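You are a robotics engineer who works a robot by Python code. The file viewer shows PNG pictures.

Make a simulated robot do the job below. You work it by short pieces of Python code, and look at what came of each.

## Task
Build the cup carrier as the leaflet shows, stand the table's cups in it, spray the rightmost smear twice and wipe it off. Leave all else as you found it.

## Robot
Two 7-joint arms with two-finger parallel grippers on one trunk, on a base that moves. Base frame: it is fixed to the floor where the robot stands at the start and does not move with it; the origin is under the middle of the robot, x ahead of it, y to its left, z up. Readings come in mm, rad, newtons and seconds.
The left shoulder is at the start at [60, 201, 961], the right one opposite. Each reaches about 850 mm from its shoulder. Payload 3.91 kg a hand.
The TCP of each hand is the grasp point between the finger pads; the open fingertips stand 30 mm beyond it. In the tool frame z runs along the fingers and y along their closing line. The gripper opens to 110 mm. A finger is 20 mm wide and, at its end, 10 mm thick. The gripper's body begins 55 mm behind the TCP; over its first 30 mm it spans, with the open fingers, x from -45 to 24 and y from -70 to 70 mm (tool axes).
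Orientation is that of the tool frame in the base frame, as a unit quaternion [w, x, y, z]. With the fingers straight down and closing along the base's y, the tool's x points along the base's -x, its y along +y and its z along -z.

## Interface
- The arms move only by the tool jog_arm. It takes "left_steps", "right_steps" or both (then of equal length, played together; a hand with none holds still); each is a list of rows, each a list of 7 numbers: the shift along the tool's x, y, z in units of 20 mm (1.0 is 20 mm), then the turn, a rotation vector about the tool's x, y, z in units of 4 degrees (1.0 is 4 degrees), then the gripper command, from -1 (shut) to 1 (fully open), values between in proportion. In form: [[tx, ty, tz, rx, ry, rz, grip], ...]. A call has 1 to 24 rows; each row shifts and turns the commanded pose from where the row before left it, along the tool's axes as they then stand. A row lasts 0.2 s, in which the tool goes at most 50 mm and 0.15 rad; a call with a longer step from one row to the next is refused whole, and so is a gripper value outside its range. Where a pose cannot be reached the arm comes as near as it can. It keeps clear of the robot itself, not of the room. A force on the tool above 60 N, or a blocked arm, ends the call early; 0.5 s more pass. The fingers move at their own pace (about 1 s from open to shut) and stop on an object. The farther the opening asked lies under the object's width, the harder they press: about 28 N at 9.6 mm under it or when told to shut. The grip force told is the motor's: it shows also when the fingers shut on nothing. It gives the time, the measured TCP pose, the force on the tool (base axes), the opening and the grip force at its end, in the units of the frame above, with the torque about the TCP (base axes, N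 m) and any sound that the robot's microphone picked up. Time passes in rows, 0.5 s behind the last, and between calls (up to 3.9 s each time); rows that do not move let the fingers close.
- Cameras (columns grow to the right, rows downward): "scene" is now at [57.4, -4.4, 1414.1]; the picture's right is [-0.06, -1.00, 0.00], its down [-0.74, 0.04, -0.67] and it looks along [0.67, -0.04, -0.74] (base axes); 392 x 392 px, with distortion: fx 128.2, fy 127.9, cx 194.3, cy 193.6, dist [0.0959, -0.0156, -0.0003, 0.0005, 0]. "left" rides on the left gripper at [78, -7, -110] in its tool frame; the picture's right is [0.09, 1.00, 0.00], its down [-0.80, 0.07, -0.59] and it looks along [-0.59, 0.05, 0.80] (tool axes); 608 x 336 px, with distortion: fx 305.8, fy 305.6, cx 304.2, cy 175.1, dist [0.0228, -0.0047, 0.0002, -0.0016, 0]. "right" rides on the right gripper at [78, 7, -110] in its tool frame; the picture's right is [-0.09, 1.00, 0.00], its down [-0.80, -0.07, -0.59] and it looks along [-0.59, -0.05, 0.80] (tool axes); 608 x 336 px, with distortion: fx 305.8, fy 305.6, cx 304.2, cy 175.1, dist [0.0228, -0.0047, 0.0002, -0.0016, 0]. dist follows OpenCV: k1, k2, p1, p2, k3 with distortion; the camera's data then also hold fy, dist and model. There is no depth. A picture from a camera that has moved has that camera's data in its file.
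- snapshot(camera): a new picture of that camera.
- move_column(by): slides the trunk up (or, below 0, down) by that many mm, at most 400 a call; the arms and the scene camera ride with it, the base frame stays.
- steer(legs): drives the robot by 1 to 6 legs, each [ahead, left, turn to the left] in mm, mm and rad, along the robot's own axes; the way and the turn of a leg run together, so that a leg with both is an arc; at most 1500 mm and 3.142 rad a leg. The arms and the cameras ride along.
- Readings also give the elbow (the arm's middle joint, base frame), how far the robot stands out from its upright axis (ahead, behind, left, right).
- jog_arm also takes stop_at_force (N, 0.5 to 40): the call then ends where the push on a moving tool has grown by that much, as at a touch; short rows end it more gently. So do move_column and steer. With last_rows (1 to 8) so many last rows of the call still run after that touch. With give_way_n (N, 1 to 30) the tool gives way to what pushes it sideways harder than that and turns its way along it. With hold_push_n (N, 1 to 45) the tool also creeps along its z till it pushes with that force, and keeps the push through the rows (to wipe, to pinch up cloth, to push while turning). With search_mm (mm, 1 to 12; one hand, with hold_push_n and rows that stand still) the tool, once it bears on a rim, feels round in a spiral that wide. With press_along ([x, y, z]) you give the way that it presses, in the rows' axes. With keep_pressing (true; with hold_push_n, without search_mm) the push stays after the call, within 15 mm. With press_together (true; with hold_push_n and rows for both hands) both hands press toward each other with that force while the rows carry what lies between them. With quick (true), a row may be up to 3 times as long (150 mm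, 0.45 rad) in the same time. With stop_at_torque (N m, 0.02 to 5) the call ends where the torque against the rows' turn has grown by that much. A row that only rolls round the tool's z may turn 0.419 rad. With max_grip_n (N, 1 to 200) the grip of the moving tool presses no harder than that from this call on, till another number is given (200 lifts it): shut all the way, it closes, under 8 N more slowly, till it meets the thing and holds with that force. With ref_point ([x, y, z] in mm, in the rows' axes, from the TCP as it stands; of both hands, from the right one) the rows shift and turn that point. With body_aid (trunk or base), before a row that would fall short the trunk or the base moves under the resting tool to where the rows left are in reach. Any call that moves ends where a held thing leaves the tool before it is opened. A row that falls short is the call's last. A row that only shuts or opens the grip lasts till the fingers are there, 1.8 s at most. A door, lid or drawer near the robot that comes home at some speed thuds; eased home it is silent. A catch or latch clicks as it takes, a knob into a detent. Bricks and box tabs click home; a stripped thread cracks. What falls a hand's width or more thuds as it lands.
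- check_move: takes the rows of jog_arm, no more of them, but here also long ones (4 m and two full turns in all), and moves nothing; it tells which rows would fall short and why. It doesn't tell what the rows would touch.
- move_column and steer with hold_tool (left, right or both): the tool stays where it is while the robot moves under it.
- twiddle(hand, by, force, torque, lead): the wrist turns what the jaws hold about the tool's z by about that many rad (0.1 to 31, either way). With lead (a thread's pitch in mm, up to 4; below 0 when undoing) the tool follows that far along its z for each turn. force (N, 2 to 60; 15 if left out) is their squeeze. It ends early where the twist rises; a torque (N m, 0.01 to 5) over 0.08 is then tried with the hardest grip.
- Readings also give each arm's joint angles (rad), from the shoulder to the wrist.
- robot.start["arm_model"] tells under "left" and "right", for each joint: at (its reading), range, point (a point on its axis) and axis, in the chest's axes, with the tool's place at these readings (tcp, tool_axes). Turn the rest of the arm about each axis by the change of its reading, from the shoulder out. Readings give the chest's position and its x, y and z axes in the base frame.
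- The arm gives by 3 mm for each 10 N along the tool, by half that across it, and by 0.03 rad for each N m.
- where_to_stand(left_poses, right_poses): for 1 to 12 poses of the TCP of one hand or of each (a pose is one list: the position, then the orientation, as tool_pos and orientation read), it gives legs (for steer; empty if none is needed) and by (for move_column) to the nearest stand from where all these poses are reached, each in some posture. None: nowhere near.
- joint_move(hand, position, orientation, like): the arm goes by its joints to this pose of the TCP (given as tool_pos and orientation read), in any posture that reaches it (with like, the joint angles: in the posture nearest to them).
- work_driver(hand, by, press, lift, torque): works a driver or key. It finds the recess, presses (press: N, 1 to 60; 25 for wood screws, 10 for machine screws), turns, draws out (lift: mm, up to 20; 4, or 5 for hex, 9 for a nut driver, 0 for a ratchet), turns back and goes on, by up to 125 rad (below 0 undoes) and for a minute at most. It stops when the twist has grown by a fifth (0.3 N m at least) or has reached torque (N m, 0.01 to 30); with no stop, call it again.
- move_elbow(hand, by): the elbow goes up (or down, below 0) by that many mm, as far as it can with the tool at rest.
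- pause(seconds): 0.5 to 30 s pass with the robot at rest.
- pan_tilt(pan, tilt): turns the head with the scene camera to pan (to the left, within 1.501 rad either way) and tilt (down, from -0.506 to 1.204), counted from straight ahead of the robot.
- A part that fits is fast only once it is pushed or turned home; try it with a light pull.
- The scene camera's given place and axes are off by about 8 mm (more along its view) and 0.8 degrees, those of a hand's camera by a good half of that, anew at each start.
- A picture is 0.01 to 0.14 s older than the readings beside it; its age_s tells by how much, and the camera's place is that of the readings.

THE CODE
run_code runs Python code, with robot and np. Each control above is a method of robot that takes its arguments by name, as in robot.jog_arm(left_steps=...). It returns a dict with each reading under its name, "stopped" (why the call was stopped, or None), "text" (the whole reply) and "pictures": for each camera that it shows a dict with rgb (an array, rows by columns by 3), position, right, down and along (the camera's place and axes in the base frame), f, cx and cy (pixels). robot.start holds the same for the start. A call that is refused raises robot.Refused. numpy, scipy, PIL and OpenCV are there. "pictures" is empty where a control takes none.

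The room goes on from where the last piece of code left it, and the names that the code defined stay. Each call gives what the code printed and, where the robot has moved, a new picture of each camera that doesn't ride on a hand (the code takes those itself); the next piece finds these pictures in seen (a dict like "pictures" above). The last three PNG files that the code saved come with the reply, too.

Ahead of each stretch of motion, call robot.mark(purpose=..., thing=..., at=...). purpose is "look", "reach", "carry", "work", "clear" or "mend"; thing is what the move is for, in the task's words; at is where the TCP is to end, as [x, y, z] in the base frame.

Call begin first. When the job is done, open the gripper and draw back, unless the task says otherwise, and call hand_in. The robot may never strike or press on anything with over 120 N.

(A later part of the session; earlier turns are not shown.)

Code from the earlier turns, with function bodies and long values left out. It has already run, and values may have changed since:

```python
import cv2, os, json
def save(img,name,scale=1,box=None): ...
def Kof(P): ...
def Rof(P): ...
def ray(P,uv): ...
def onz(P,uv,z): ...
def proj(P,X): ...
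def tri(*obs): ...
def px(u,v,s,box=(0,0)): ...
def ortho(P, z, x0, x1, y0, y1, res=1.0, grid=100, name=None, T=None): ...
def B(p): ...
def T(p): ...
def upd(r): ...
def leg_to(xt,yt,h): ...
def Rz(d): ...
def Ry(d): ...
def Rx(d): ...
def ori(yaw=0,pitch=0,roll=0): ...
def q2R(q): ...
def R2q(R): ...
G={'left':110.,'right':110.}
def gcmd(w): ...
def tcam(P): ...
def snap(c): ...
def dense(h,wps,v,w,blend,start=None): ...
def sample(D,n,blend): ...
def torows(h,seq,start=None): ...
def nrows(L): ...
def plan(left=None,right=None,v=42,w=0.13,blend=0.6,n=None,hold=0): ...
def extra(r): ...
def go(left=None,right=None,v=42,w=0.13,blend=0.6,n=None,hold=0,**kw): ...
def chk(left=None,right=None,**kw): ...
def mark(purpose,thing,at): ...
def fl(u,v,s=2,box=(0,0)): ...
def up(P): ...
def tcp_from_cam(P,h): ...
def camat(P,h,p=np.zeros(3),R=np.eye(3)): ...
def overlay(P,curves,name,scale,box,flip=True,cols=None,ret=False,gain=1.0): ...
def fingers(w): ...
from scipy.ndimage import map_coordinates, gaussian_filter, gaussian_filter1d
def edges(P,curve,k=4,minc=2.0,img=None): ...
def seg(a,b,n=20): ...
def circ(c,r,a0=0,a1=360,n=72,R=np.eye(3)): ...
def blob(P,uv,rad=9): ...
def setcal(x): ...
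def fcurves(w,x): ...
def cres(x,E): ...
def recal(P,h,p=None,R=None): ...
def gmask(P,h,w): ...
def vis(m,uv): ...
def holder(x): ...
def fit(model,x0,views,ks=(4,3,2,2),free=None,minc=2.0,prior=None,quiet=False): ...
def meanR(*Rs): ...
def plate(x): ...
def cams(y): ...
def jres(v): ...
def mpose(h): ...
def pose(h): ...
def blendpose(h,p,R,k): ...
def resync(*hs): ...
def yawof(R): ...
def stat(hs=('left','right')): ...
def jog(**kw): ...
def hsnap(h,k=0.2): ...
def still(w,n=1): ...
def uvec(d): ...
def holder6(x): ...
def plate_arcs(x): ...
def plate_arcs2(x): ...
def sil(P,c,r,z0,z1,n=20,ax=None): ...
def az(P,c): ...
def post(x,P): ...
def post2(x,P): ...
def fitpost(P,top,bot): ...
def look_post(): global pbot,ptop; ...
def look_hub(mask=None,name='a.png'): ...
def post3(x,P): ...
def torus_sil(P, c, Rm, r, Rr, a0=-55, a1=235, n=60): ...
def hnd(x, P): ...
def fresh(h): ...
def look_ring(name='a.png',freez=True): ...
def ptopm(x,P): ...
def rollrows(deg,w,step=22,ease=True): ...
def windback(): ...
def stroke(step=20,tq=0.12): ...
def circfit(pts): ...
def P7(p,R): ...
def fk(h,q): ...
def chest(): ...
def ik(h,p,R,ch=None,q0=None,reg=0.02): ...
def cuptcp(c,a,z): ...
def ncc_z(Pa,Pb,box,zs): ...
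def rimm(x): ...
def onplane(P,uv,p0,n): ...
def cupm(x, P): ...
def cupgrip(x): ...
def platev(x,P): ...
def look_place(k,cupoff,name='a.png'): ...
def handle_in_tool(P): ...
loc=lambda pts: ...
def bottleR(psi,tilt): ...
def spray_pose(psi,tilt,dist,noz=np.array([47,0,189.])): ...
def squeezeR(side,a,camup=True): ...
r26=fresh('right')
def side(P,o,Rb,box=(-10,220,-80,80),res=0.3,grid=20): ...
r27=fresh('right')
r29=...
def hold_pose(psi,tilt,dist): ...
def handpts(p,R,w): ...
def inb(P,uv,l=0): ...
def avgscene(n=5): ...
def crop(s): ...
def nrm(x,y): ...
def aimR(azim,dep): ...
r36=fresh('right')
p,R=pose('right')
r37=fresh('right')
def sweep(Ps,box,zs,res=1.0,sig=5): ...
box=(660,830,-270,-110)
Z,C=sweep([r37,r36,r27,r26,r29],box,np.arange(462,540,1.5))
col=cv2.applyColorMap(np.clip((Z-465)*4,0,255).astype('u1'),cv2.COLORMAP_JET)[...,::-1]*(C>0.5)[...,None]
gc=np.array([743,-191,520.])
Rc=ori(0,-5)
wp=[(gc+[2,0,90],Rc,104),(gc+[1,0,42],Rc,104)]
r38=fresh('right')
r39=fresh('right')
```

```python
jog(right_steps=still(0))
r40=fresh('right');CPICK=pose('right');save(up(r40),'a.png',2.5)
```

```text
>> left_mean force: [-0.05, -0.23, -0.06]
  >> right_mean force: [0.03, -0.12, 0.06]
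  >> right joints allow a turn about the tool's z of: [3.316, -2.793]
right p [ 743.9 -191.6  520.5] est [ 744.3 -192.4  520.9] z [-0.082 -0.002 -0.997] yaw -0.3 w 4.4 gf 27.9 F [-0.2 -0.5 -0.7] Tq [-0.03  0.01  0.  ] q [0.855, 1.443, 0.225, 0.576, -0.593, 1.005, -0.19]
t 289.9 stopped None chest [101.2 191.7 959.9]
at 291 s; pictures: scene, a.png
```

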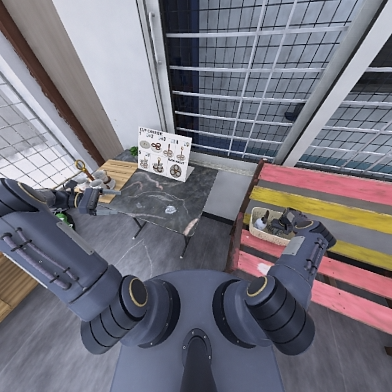

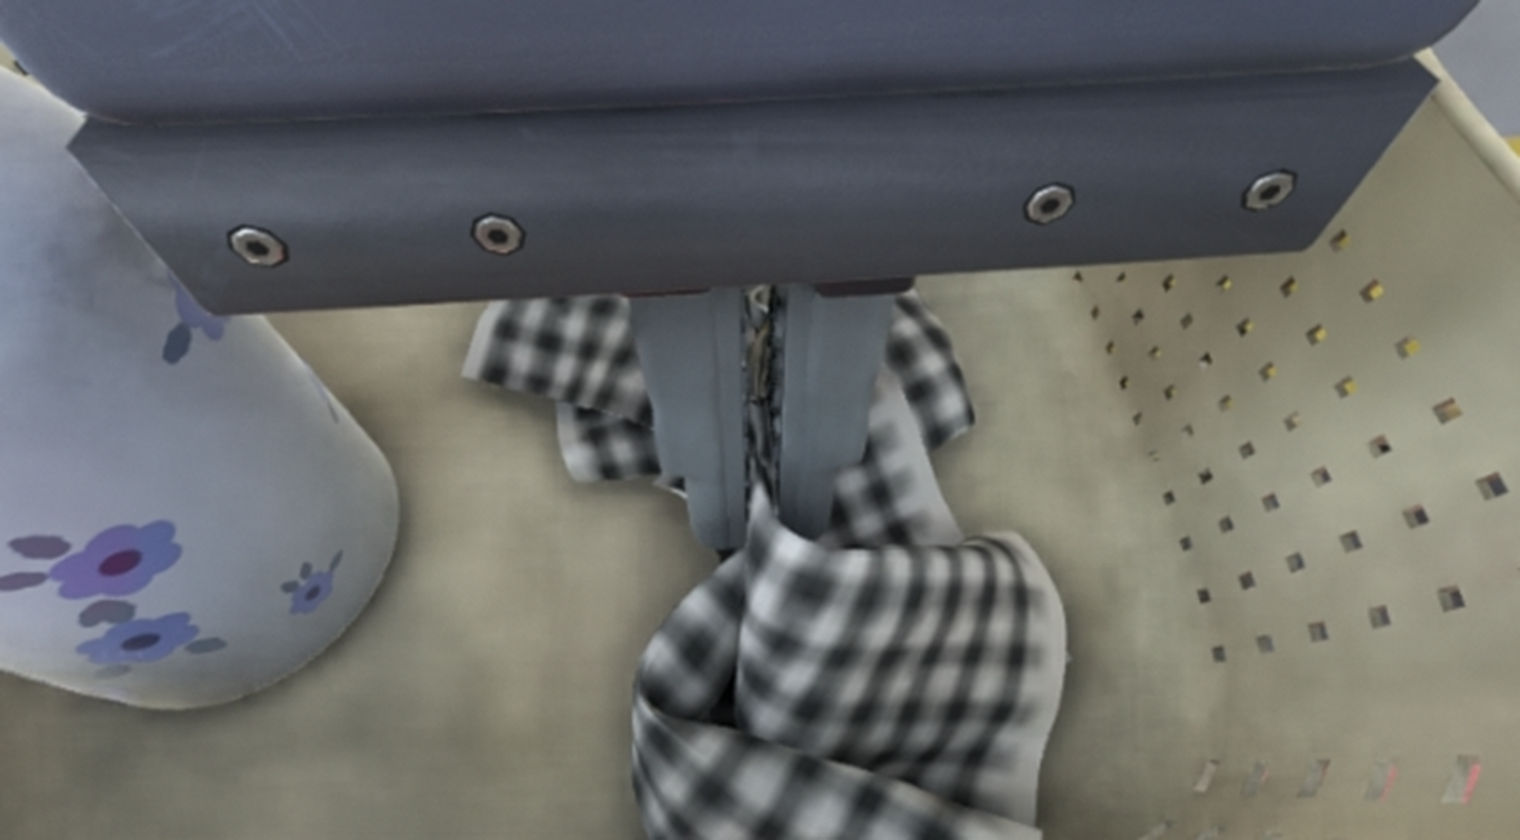

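```python
p,R=pose('right');mark('carry','cloth',[517,440,800])
go(right=[(p+[2,0,130],ori(0,-3),0,26),([725,-185,870],ori(0))],v=36)
r41=fresh('right');save(up(r41),'a.png',2);save(snap('scene')['rgb'],'c.png',8,(225,150,345,265))
```

```text
>> right joints allow a turn about the tool's z of: [3.665, -2.967]
right p [ 728.  -186.6  871.9] est [ 725.7 -185.4  870.5] z [-0.007  0.005 -1.   ] yaw -0.2 w 4.4 gf 28.2 F [ 0.1 -0.6 -0.7] Tq [-0.02 -0.   -0.01] q [0.827, 0.642, 0.333, 1.073, -0.508, 1.293, -0.124]
t 293.7 stopped None chest [101.3 191.9 960. ]
at 296 s; pictures: scene, a.png, c.png
```

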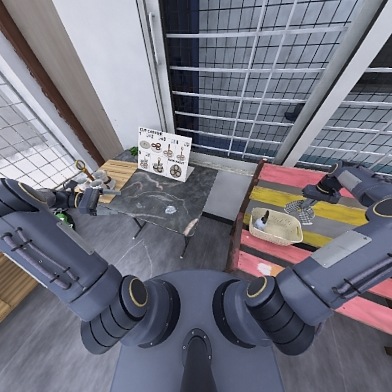

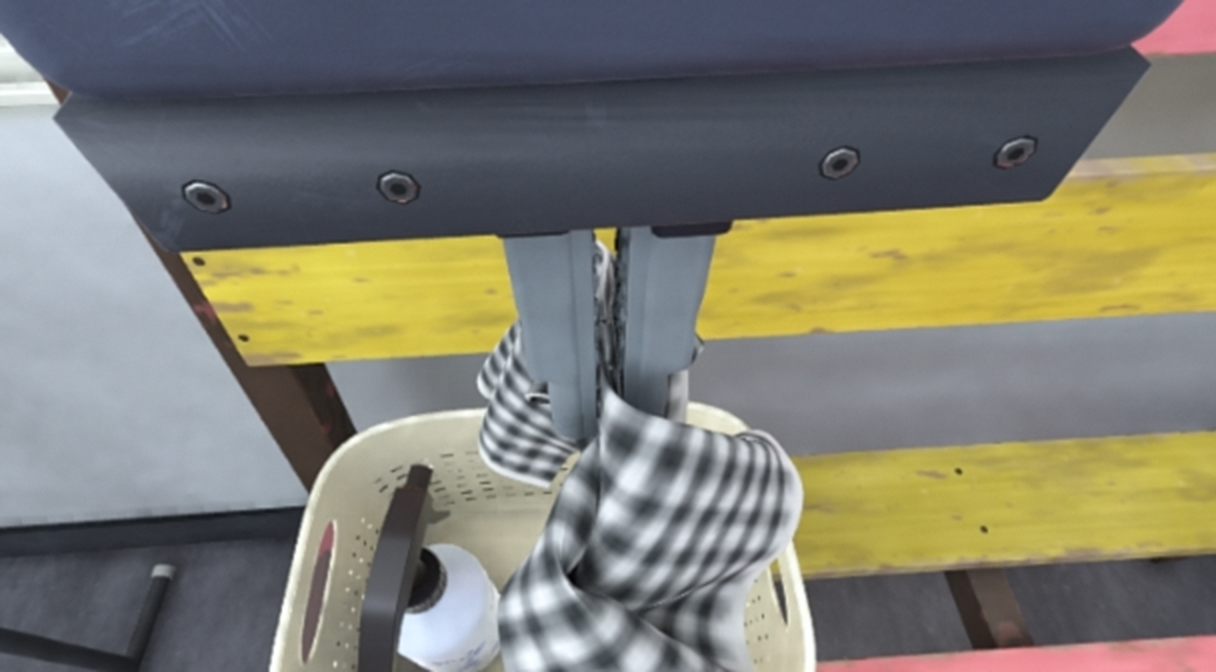

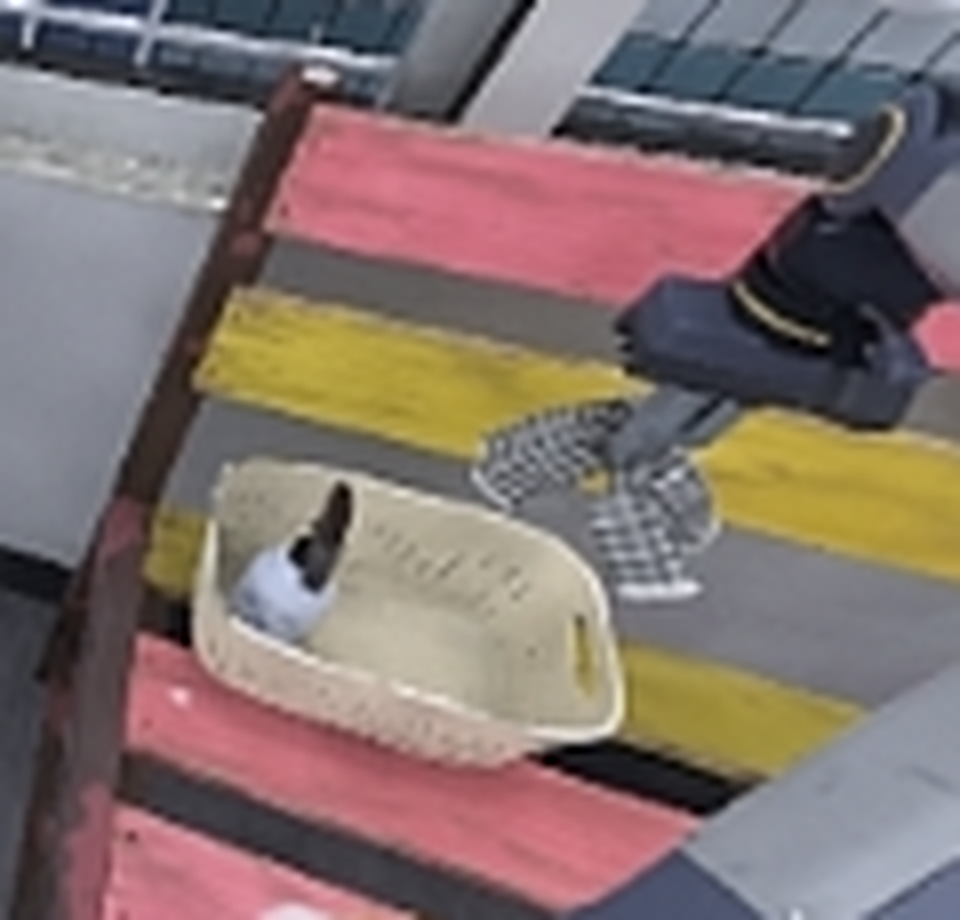

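```python
wp=[([600,200,935],ori(0),0),([525,400,925],ori(0)),([517,430,865],ori(0),None,25)]
c=chk(right=wp+[([517,430,795],ori(0)),([560,575,795],ori(0)),([470,575,795],ori(0))])
if 'every row' in c['text']: go(right=wp)
l42=fresh('left');r42=fresh('right');save(l42['rgb'],'a.png',4,(130,0,480,220));save(up(r42),'b.png',2)
```

```text
27 rows: every row is in reach
  >> right joints allow a turn about the tool's z of: [2.618, -4.538]
right p [514.8 430.2 860.1] est [514.8 430.2 860.1] z [ 0.002 -0.002 -1.   ] yaw -0.0 w 4.4 gf 28.3 F [-0.4 -0.6 -0.5] Tq [0.01 0.01 0.  ] q [-0.382, 0.976, 0.438, 1.337, -0.681, 1.218, 1.379]
t 300.5 stopped None chest [ 99.  193.1 960.2]
at 301 s; pictures: scene, a.png, b.png
```

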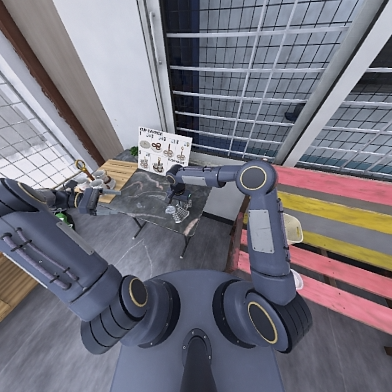

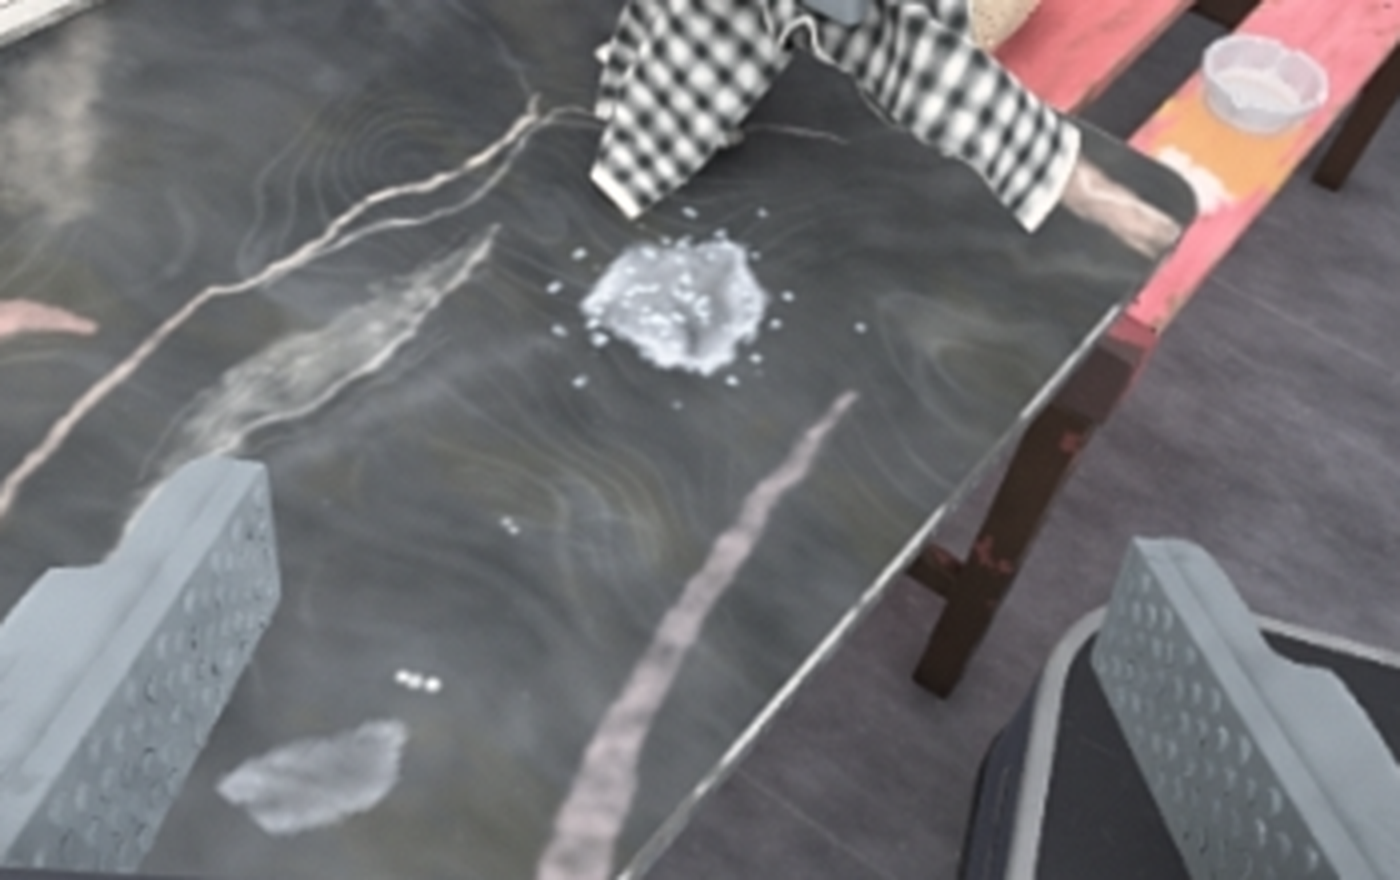

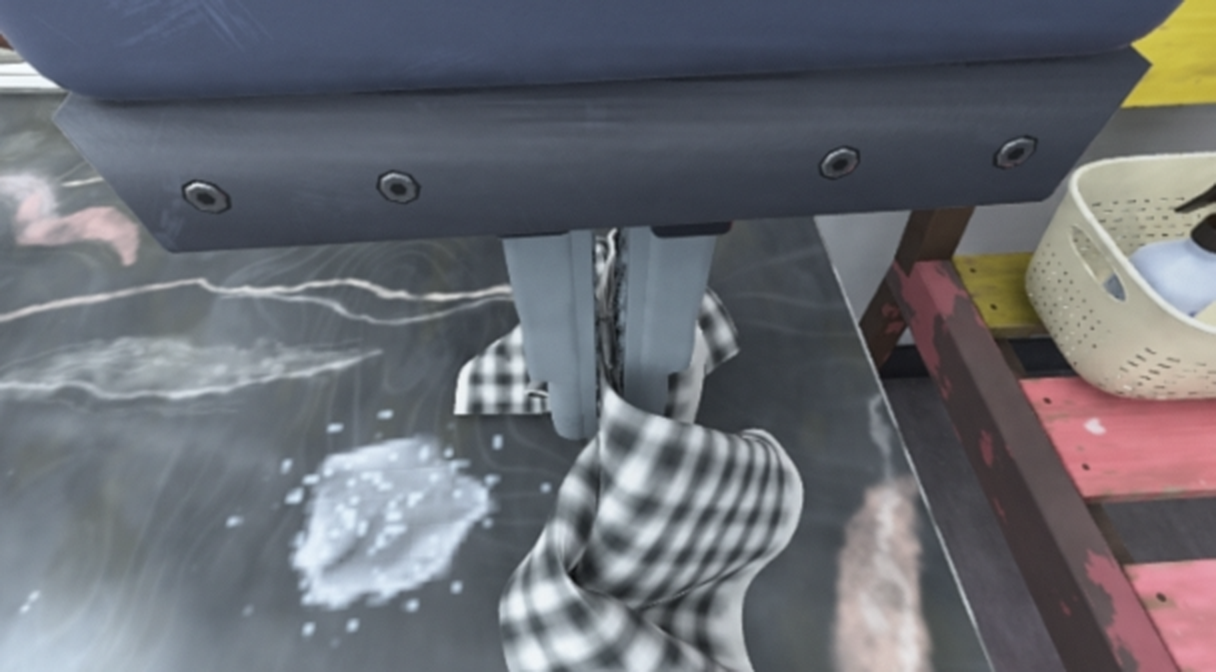

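```python
mark('work','rightmost smear',[517,560,795])
go(right=[([512,435,815],ori(0),0)],v=16)
r=go(right=[([510,438,787],ori(0),0)],v=3,stop_at_force=4)
l43=fresh('left');r43=fresh('right');print(r43['tp']);save(l43['rgb'],'a.png',3.5,(130,0,480,220))
def wipe(pts,f=6,v=20,blend=0.3):
    p,R=pose('right');return go(right=[([x,y,p[2]],R,0) for x,y in pts],v=v,blend=blend,hold_push_n=f)
if r['stopped']:
    wipe([(510,560),(528,560),(528,430)])
    l44=fresh('left');r44=fresh('right');save(l44['rgb'],'b.png',3.5,(130,0,480,220));save(up(r44),'c.png',2)
```

```text
>> right joints allow a turn about the tool's z of: [2.618, -4.538]
right p [511.5 435.3 813.2] est [511.9 435.1 814.6] z [ 0.01  -0.003 -1.   ] yaw 0.4 w 4.4 gf 28.1 F [-0.5 -1.5 -0.5] Tq [0.01 0.02 0.01] q [-0.386, 1.045, 0.396, 1.367, -0.716, 1.115, 1.403]
t 301.6 stopped None chest [ 99.1 193.2 960.2]
  >> right joints allow a turn about the tool's z of: [2.618, -4.538]
  >> stopped in row 8 (right hand): the force on the tool changed by as much as was asked; the commanded pose now lies on the row's line, as far along as the tool got
right p [511.4 439.3 800.2] est [511.4 439.3 800.2] z [ 0.001 -0.004 -1.   ] yaw 0.4 w 4.4 gf 28.2 F [ 0.6 -0.4  2.5] Tq [-0.02  0.    0.01] q [-0.387, 1.075, 0.386, 1.358, -0.717, 1.098, 1.405]
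t 303.7 stopped stopped in row 8 (right hand): the force on the tool changed by as much as was asked; the commanded pose now lies on the row's line, as far along as the tool got chest [100.8 194.5 959.1]
[511.564 438.436 801.224]
  >> right joints allow a turn about the tool's z of: [2.618, -4.538]
right p [526.5 431.7 797.2] est [526.5 431.7 797.2] z [ 0.002  0.    -1.   ] yaw 0.3 w 4.5 gf 27.4 F [-0.5  1.4  6.1] Tq [0.08 0.   0.  ] q [-0.386, 1.065, 0.333, 1.347, -0.675, 1.077, 1.344]
t 307.1 stopped None chest [100.5 194.4 959.2]
at 307 s; pictures: scene, a.png, b.png, c.png
```

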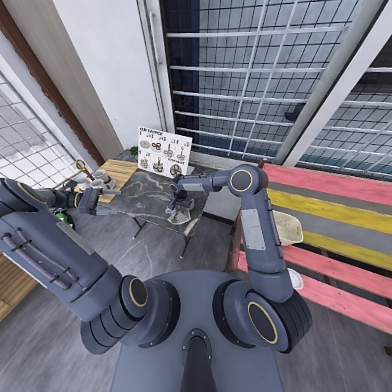

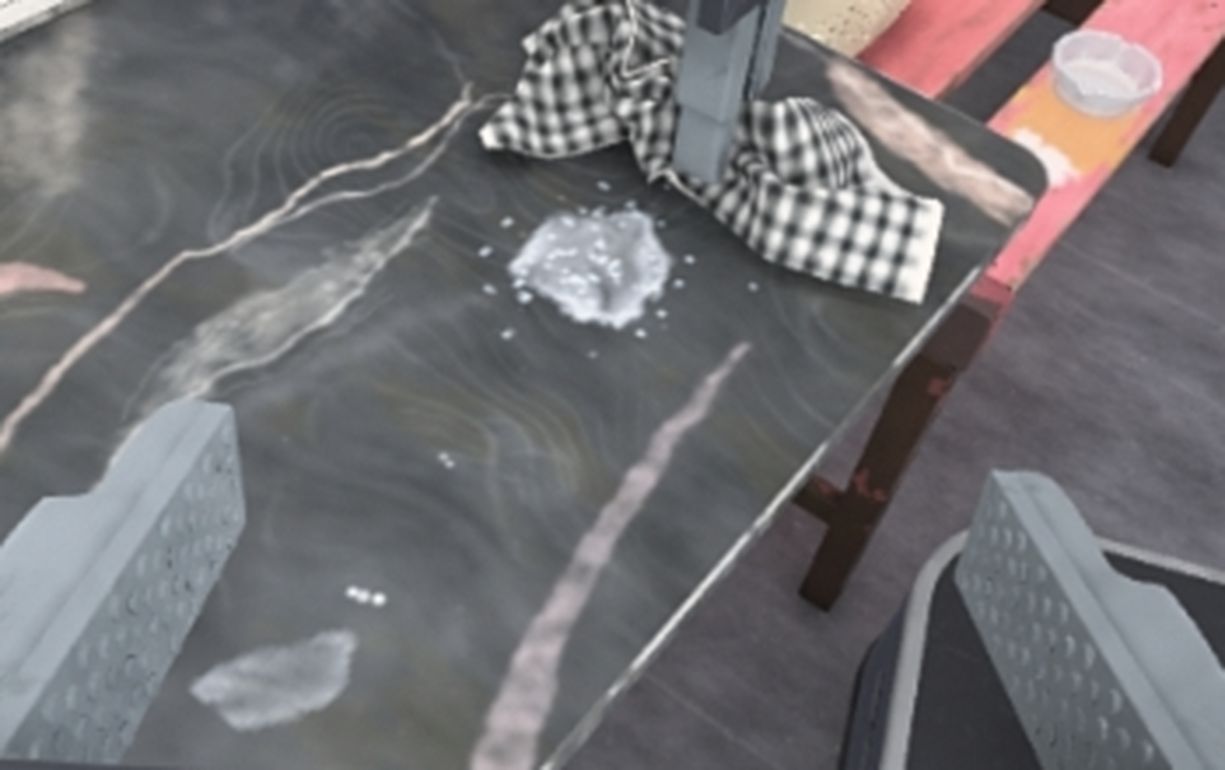

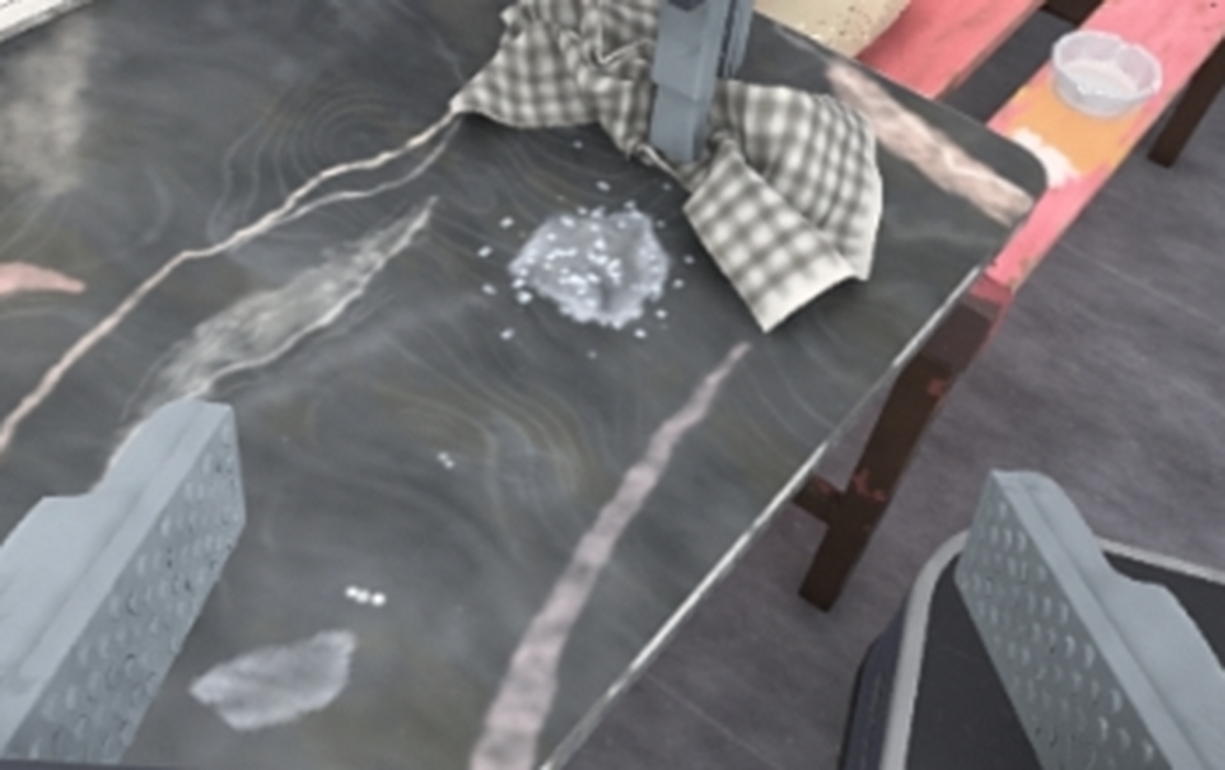

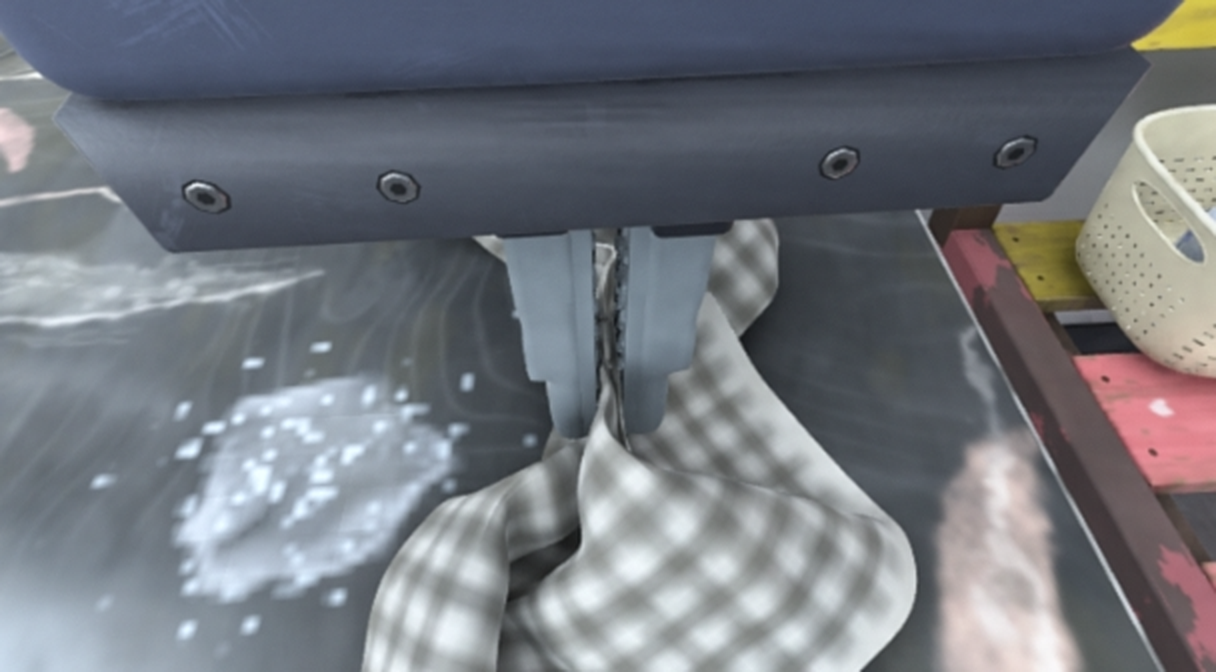

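```python
wipe([(536,550),(522,460),(510,550),(497,460),(500,550),(514,460),(526,550),(522,425)],f=8,v=36)
l45=fresh('left');r45=fresh('right');save(l45['rgb'],'b.png',3.5,(130,0,480,220));save(up(r45),'c.png',2)
```

```text
>> right joints allow a turn about the tool's z of: [2.618, -4.538]
right p [522.3 425.1 798.1] est [522.3 425.1 798.1] z [ 0.005  0.005 -1.   ] yaw 0.4 w 4.5 gf 28.2 F [0.3 1.9 8.2] Tq [ 0.11 -0.02  0.01] q [-0.44, 1.035, 0.232, 1.384, -0.588, 1.019, 1.304]
t 312.4 stopped None chest [100.4 194.4 959.2]
at 312 s; pictures: scene, b.png, c.png
```

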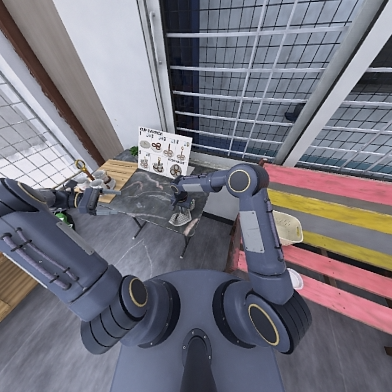

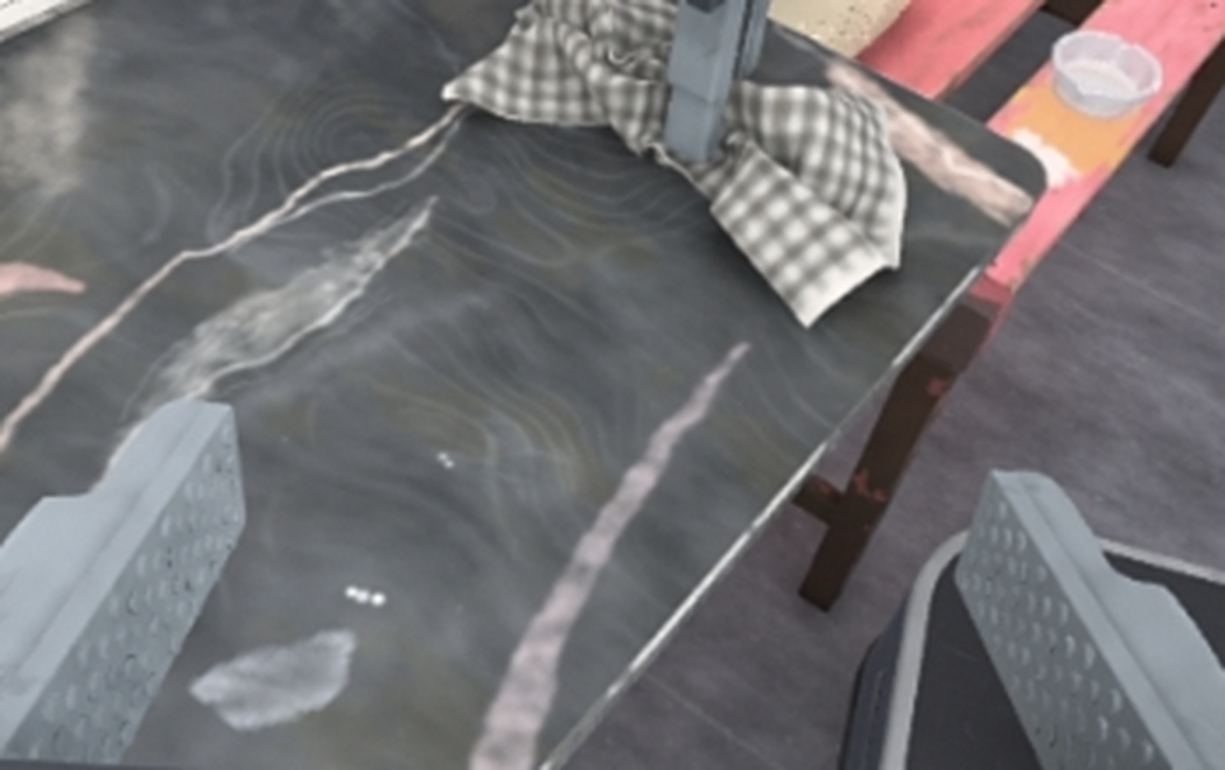

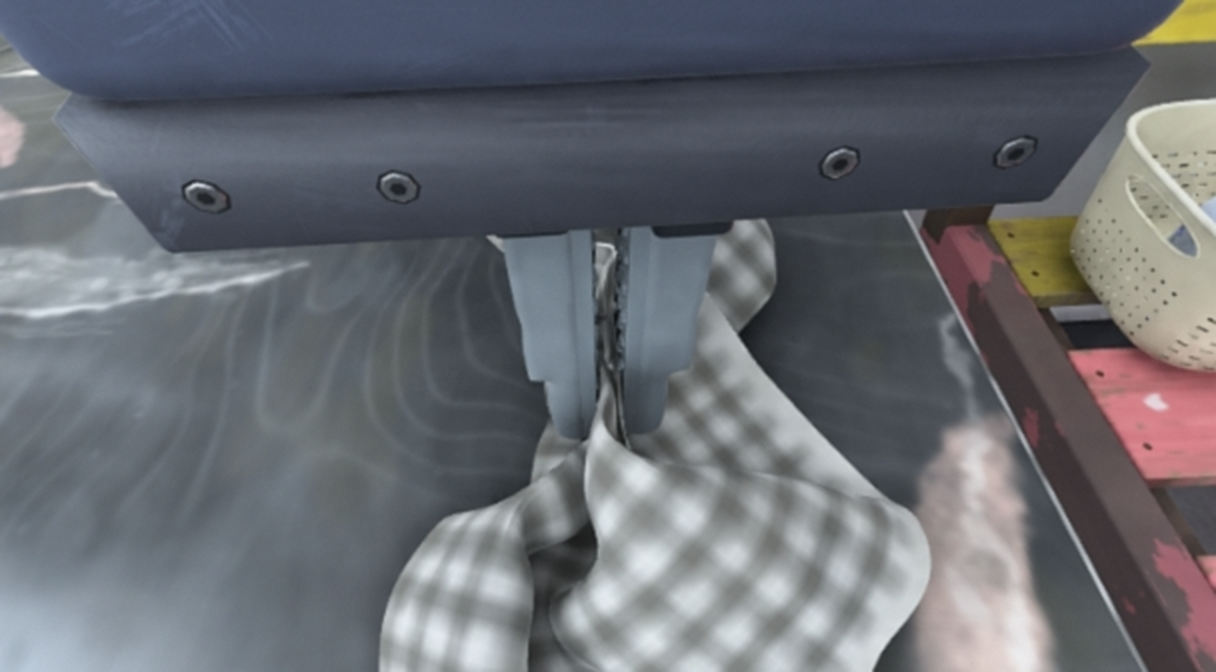

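```python
print(stat())
print(pose('right'), pose('left'))
P=fresh('left')
ortho(P,762,430,610,400,610,0.2,grid=20,name='b.png')
Q=snap('scene')
save(Q['rgb'],'c.png',8,(225,150,345,265))
save(Q['rgb'],'a.png',3)
import inspect
```

```text
left p [374.7 715.5 925.4] est [374.8 715.1 925.9] z [ 0.513 -0.761 -0.397] yaw 124.0 w 110.2 gf 0.1 F [-0.7  0.3  0.1] Tq [ 0.02  0.03 -0.01] q [0.559, 0.588, -0.379, 1.368, 0.862, 1.754, 0.761]
right p [522.3 425.1 798.1] est [522.9 425.3 797.7] z [ 0.005  0.005 -1.   ] yaw 0.4 w 4.5 gf 28.2 F [0.3 1.9 8.2] Tq [ 0.11 -0.02  0.01] q [-0.44, 1.035, 0.232, 1.384, -0.588, 1.019, 1.304]
t 312.4 stopped None chest [100.4 194.4 959.2]
None
(array([522.939, 425.261, 797.735]), array([[-1.   , -0.006,  0.005],
       [-0.006,  1.   ,  0.004],
       [-0.005,  0.004, -1.   ]])) (array([374.824, 715.077, 925.944]), array([[ 0.223, -0.829,  0.513],
       [-0.328, -0.56 , -0.761],
       [ 0.918,  0.002, -0.397]]))
at 312 s; pictures: b.png, c.png, a.png
```

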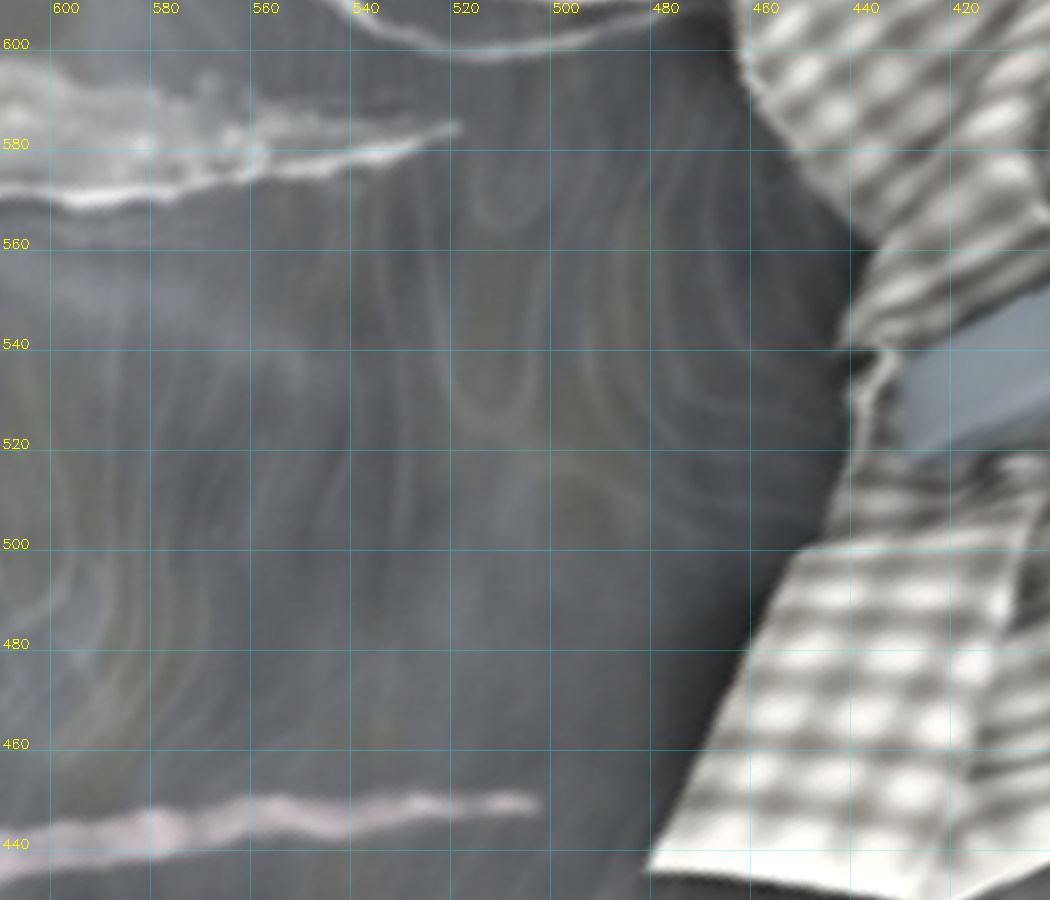

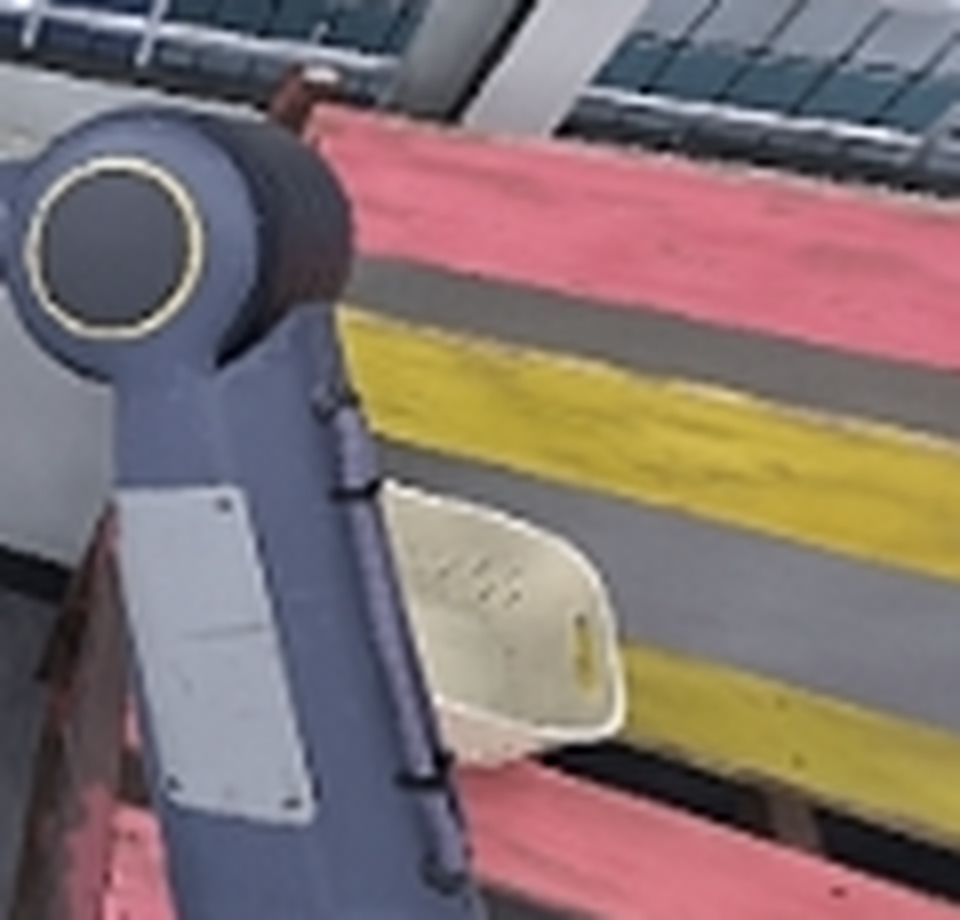

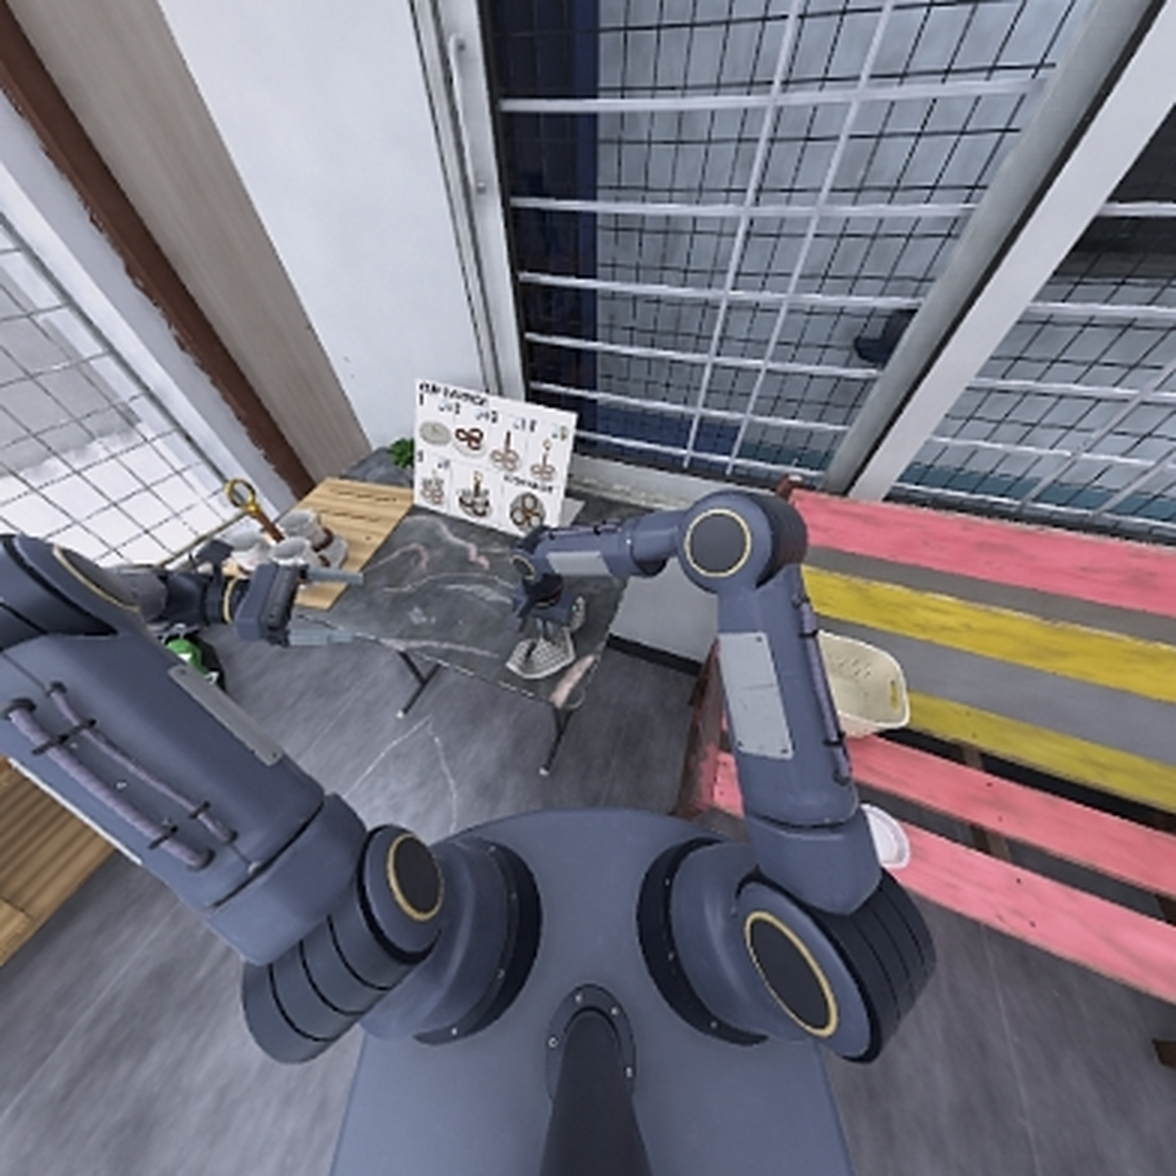

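```python
print(CPICK, G)
path=[((526,405,925),ori(0),0),((620,200,935),ori(0),0),((748,-191,830),ori(0,-5),0),((750,-192,735),ori(0,-5),0,30)]
r=chk(right=path)
r=chk(right=path+[((748,-192,530),ori(0,-5),0,25)])
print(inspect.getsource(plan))
save(up(fresh('right')),'a.png',2)
save(up(fresh('left')),'b.png',2)
```

```text
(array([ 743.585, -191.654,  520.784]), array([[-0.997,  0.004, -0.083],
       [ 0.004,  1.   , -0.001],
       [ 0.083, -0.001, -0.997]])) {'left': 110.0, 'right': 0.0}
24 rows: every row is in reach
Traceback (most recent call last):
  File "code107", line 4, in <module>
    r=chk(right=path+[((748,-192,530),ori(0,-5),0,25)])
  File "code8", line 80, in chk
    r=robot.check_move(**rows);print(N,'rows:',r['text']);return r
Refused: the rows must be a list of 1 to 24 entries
at 312 s; pictures: scene
```

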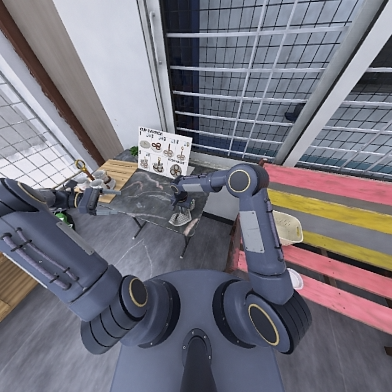

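```python
r=chk(right=[((526,405,925),ori(0),0),((620,200,935),ori(0),0),((748,-191,830),ori(0,-5),0),((748,-192,530),ori(0,-5),0)])
save(up(fresh('right')),'a.png',2)
save(up(fresh('left')),'b.png',2)
```

```text
27 rows: every row is in reach
at 312 s; pictures: scene, a.png, b.png
```

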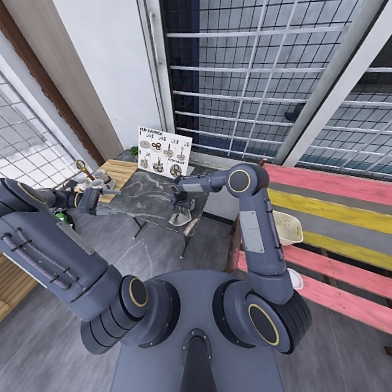

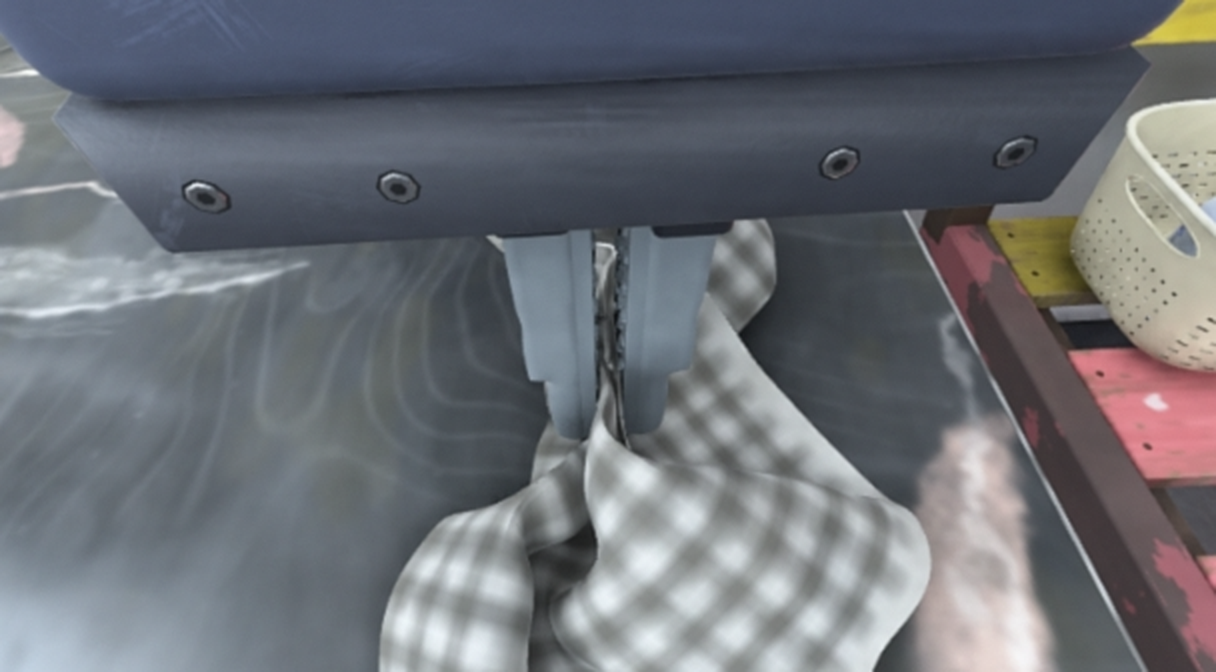

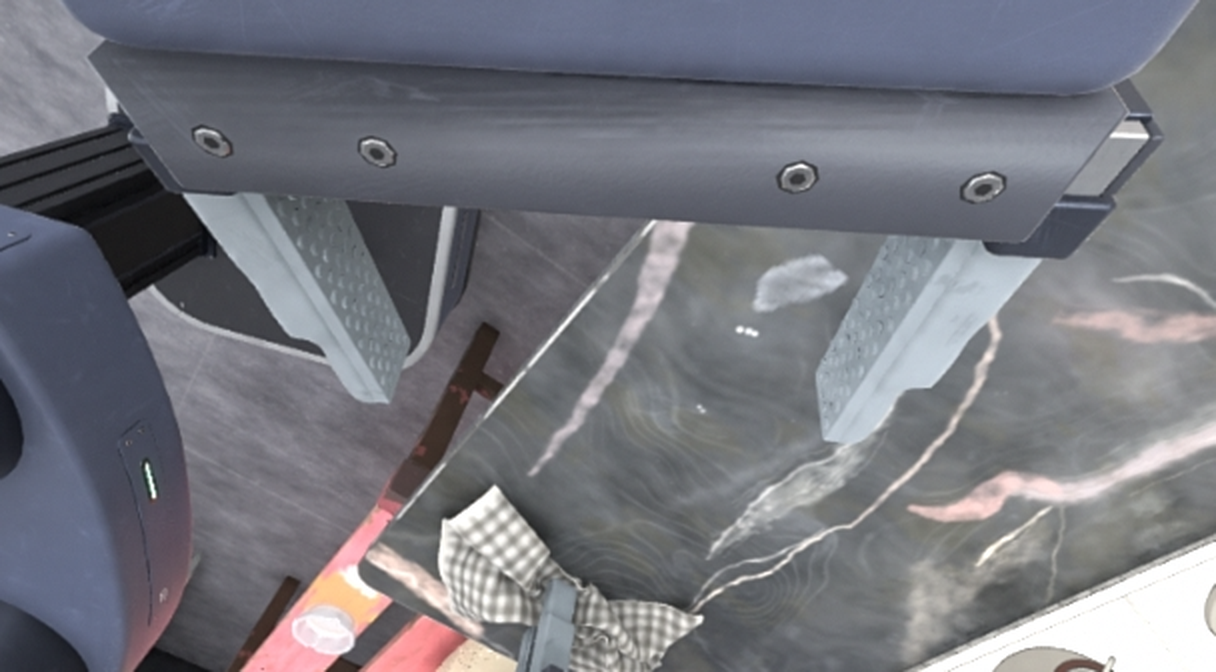

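```python
P=fresh('left')
ortho(P,762,420,620,540,760,0.2,grid=20,name='b.png')
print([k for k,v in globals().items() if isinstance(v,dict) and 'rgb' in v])
```

```text
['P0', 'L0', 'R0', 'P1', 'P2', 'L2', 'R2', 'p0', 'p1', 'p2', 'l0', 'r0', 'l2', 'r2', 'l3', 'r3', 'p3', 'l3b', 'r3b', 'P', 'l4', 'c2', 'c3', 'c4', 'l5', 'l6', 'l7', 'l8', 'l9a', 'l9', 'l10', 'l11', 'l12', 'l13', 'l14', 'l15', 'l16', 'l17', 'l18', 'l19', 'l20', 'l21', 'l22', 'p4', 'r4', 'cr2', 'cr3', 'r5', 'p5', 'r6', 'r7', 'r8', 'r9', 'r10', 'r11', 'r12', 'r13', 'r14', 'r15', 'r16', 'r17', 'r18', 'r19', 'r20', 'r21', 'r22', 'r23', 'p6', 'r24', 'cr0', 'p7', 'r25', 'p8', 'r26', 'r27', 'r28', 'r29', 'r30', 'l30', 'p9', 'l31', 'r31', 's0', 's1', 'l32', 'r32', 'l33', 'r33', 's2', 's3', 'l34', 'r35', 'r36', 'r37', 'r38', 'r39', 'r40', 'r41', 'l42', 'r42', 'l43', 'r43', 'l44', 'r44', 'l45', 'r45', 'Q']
at 312 s; pictures: b.png
```

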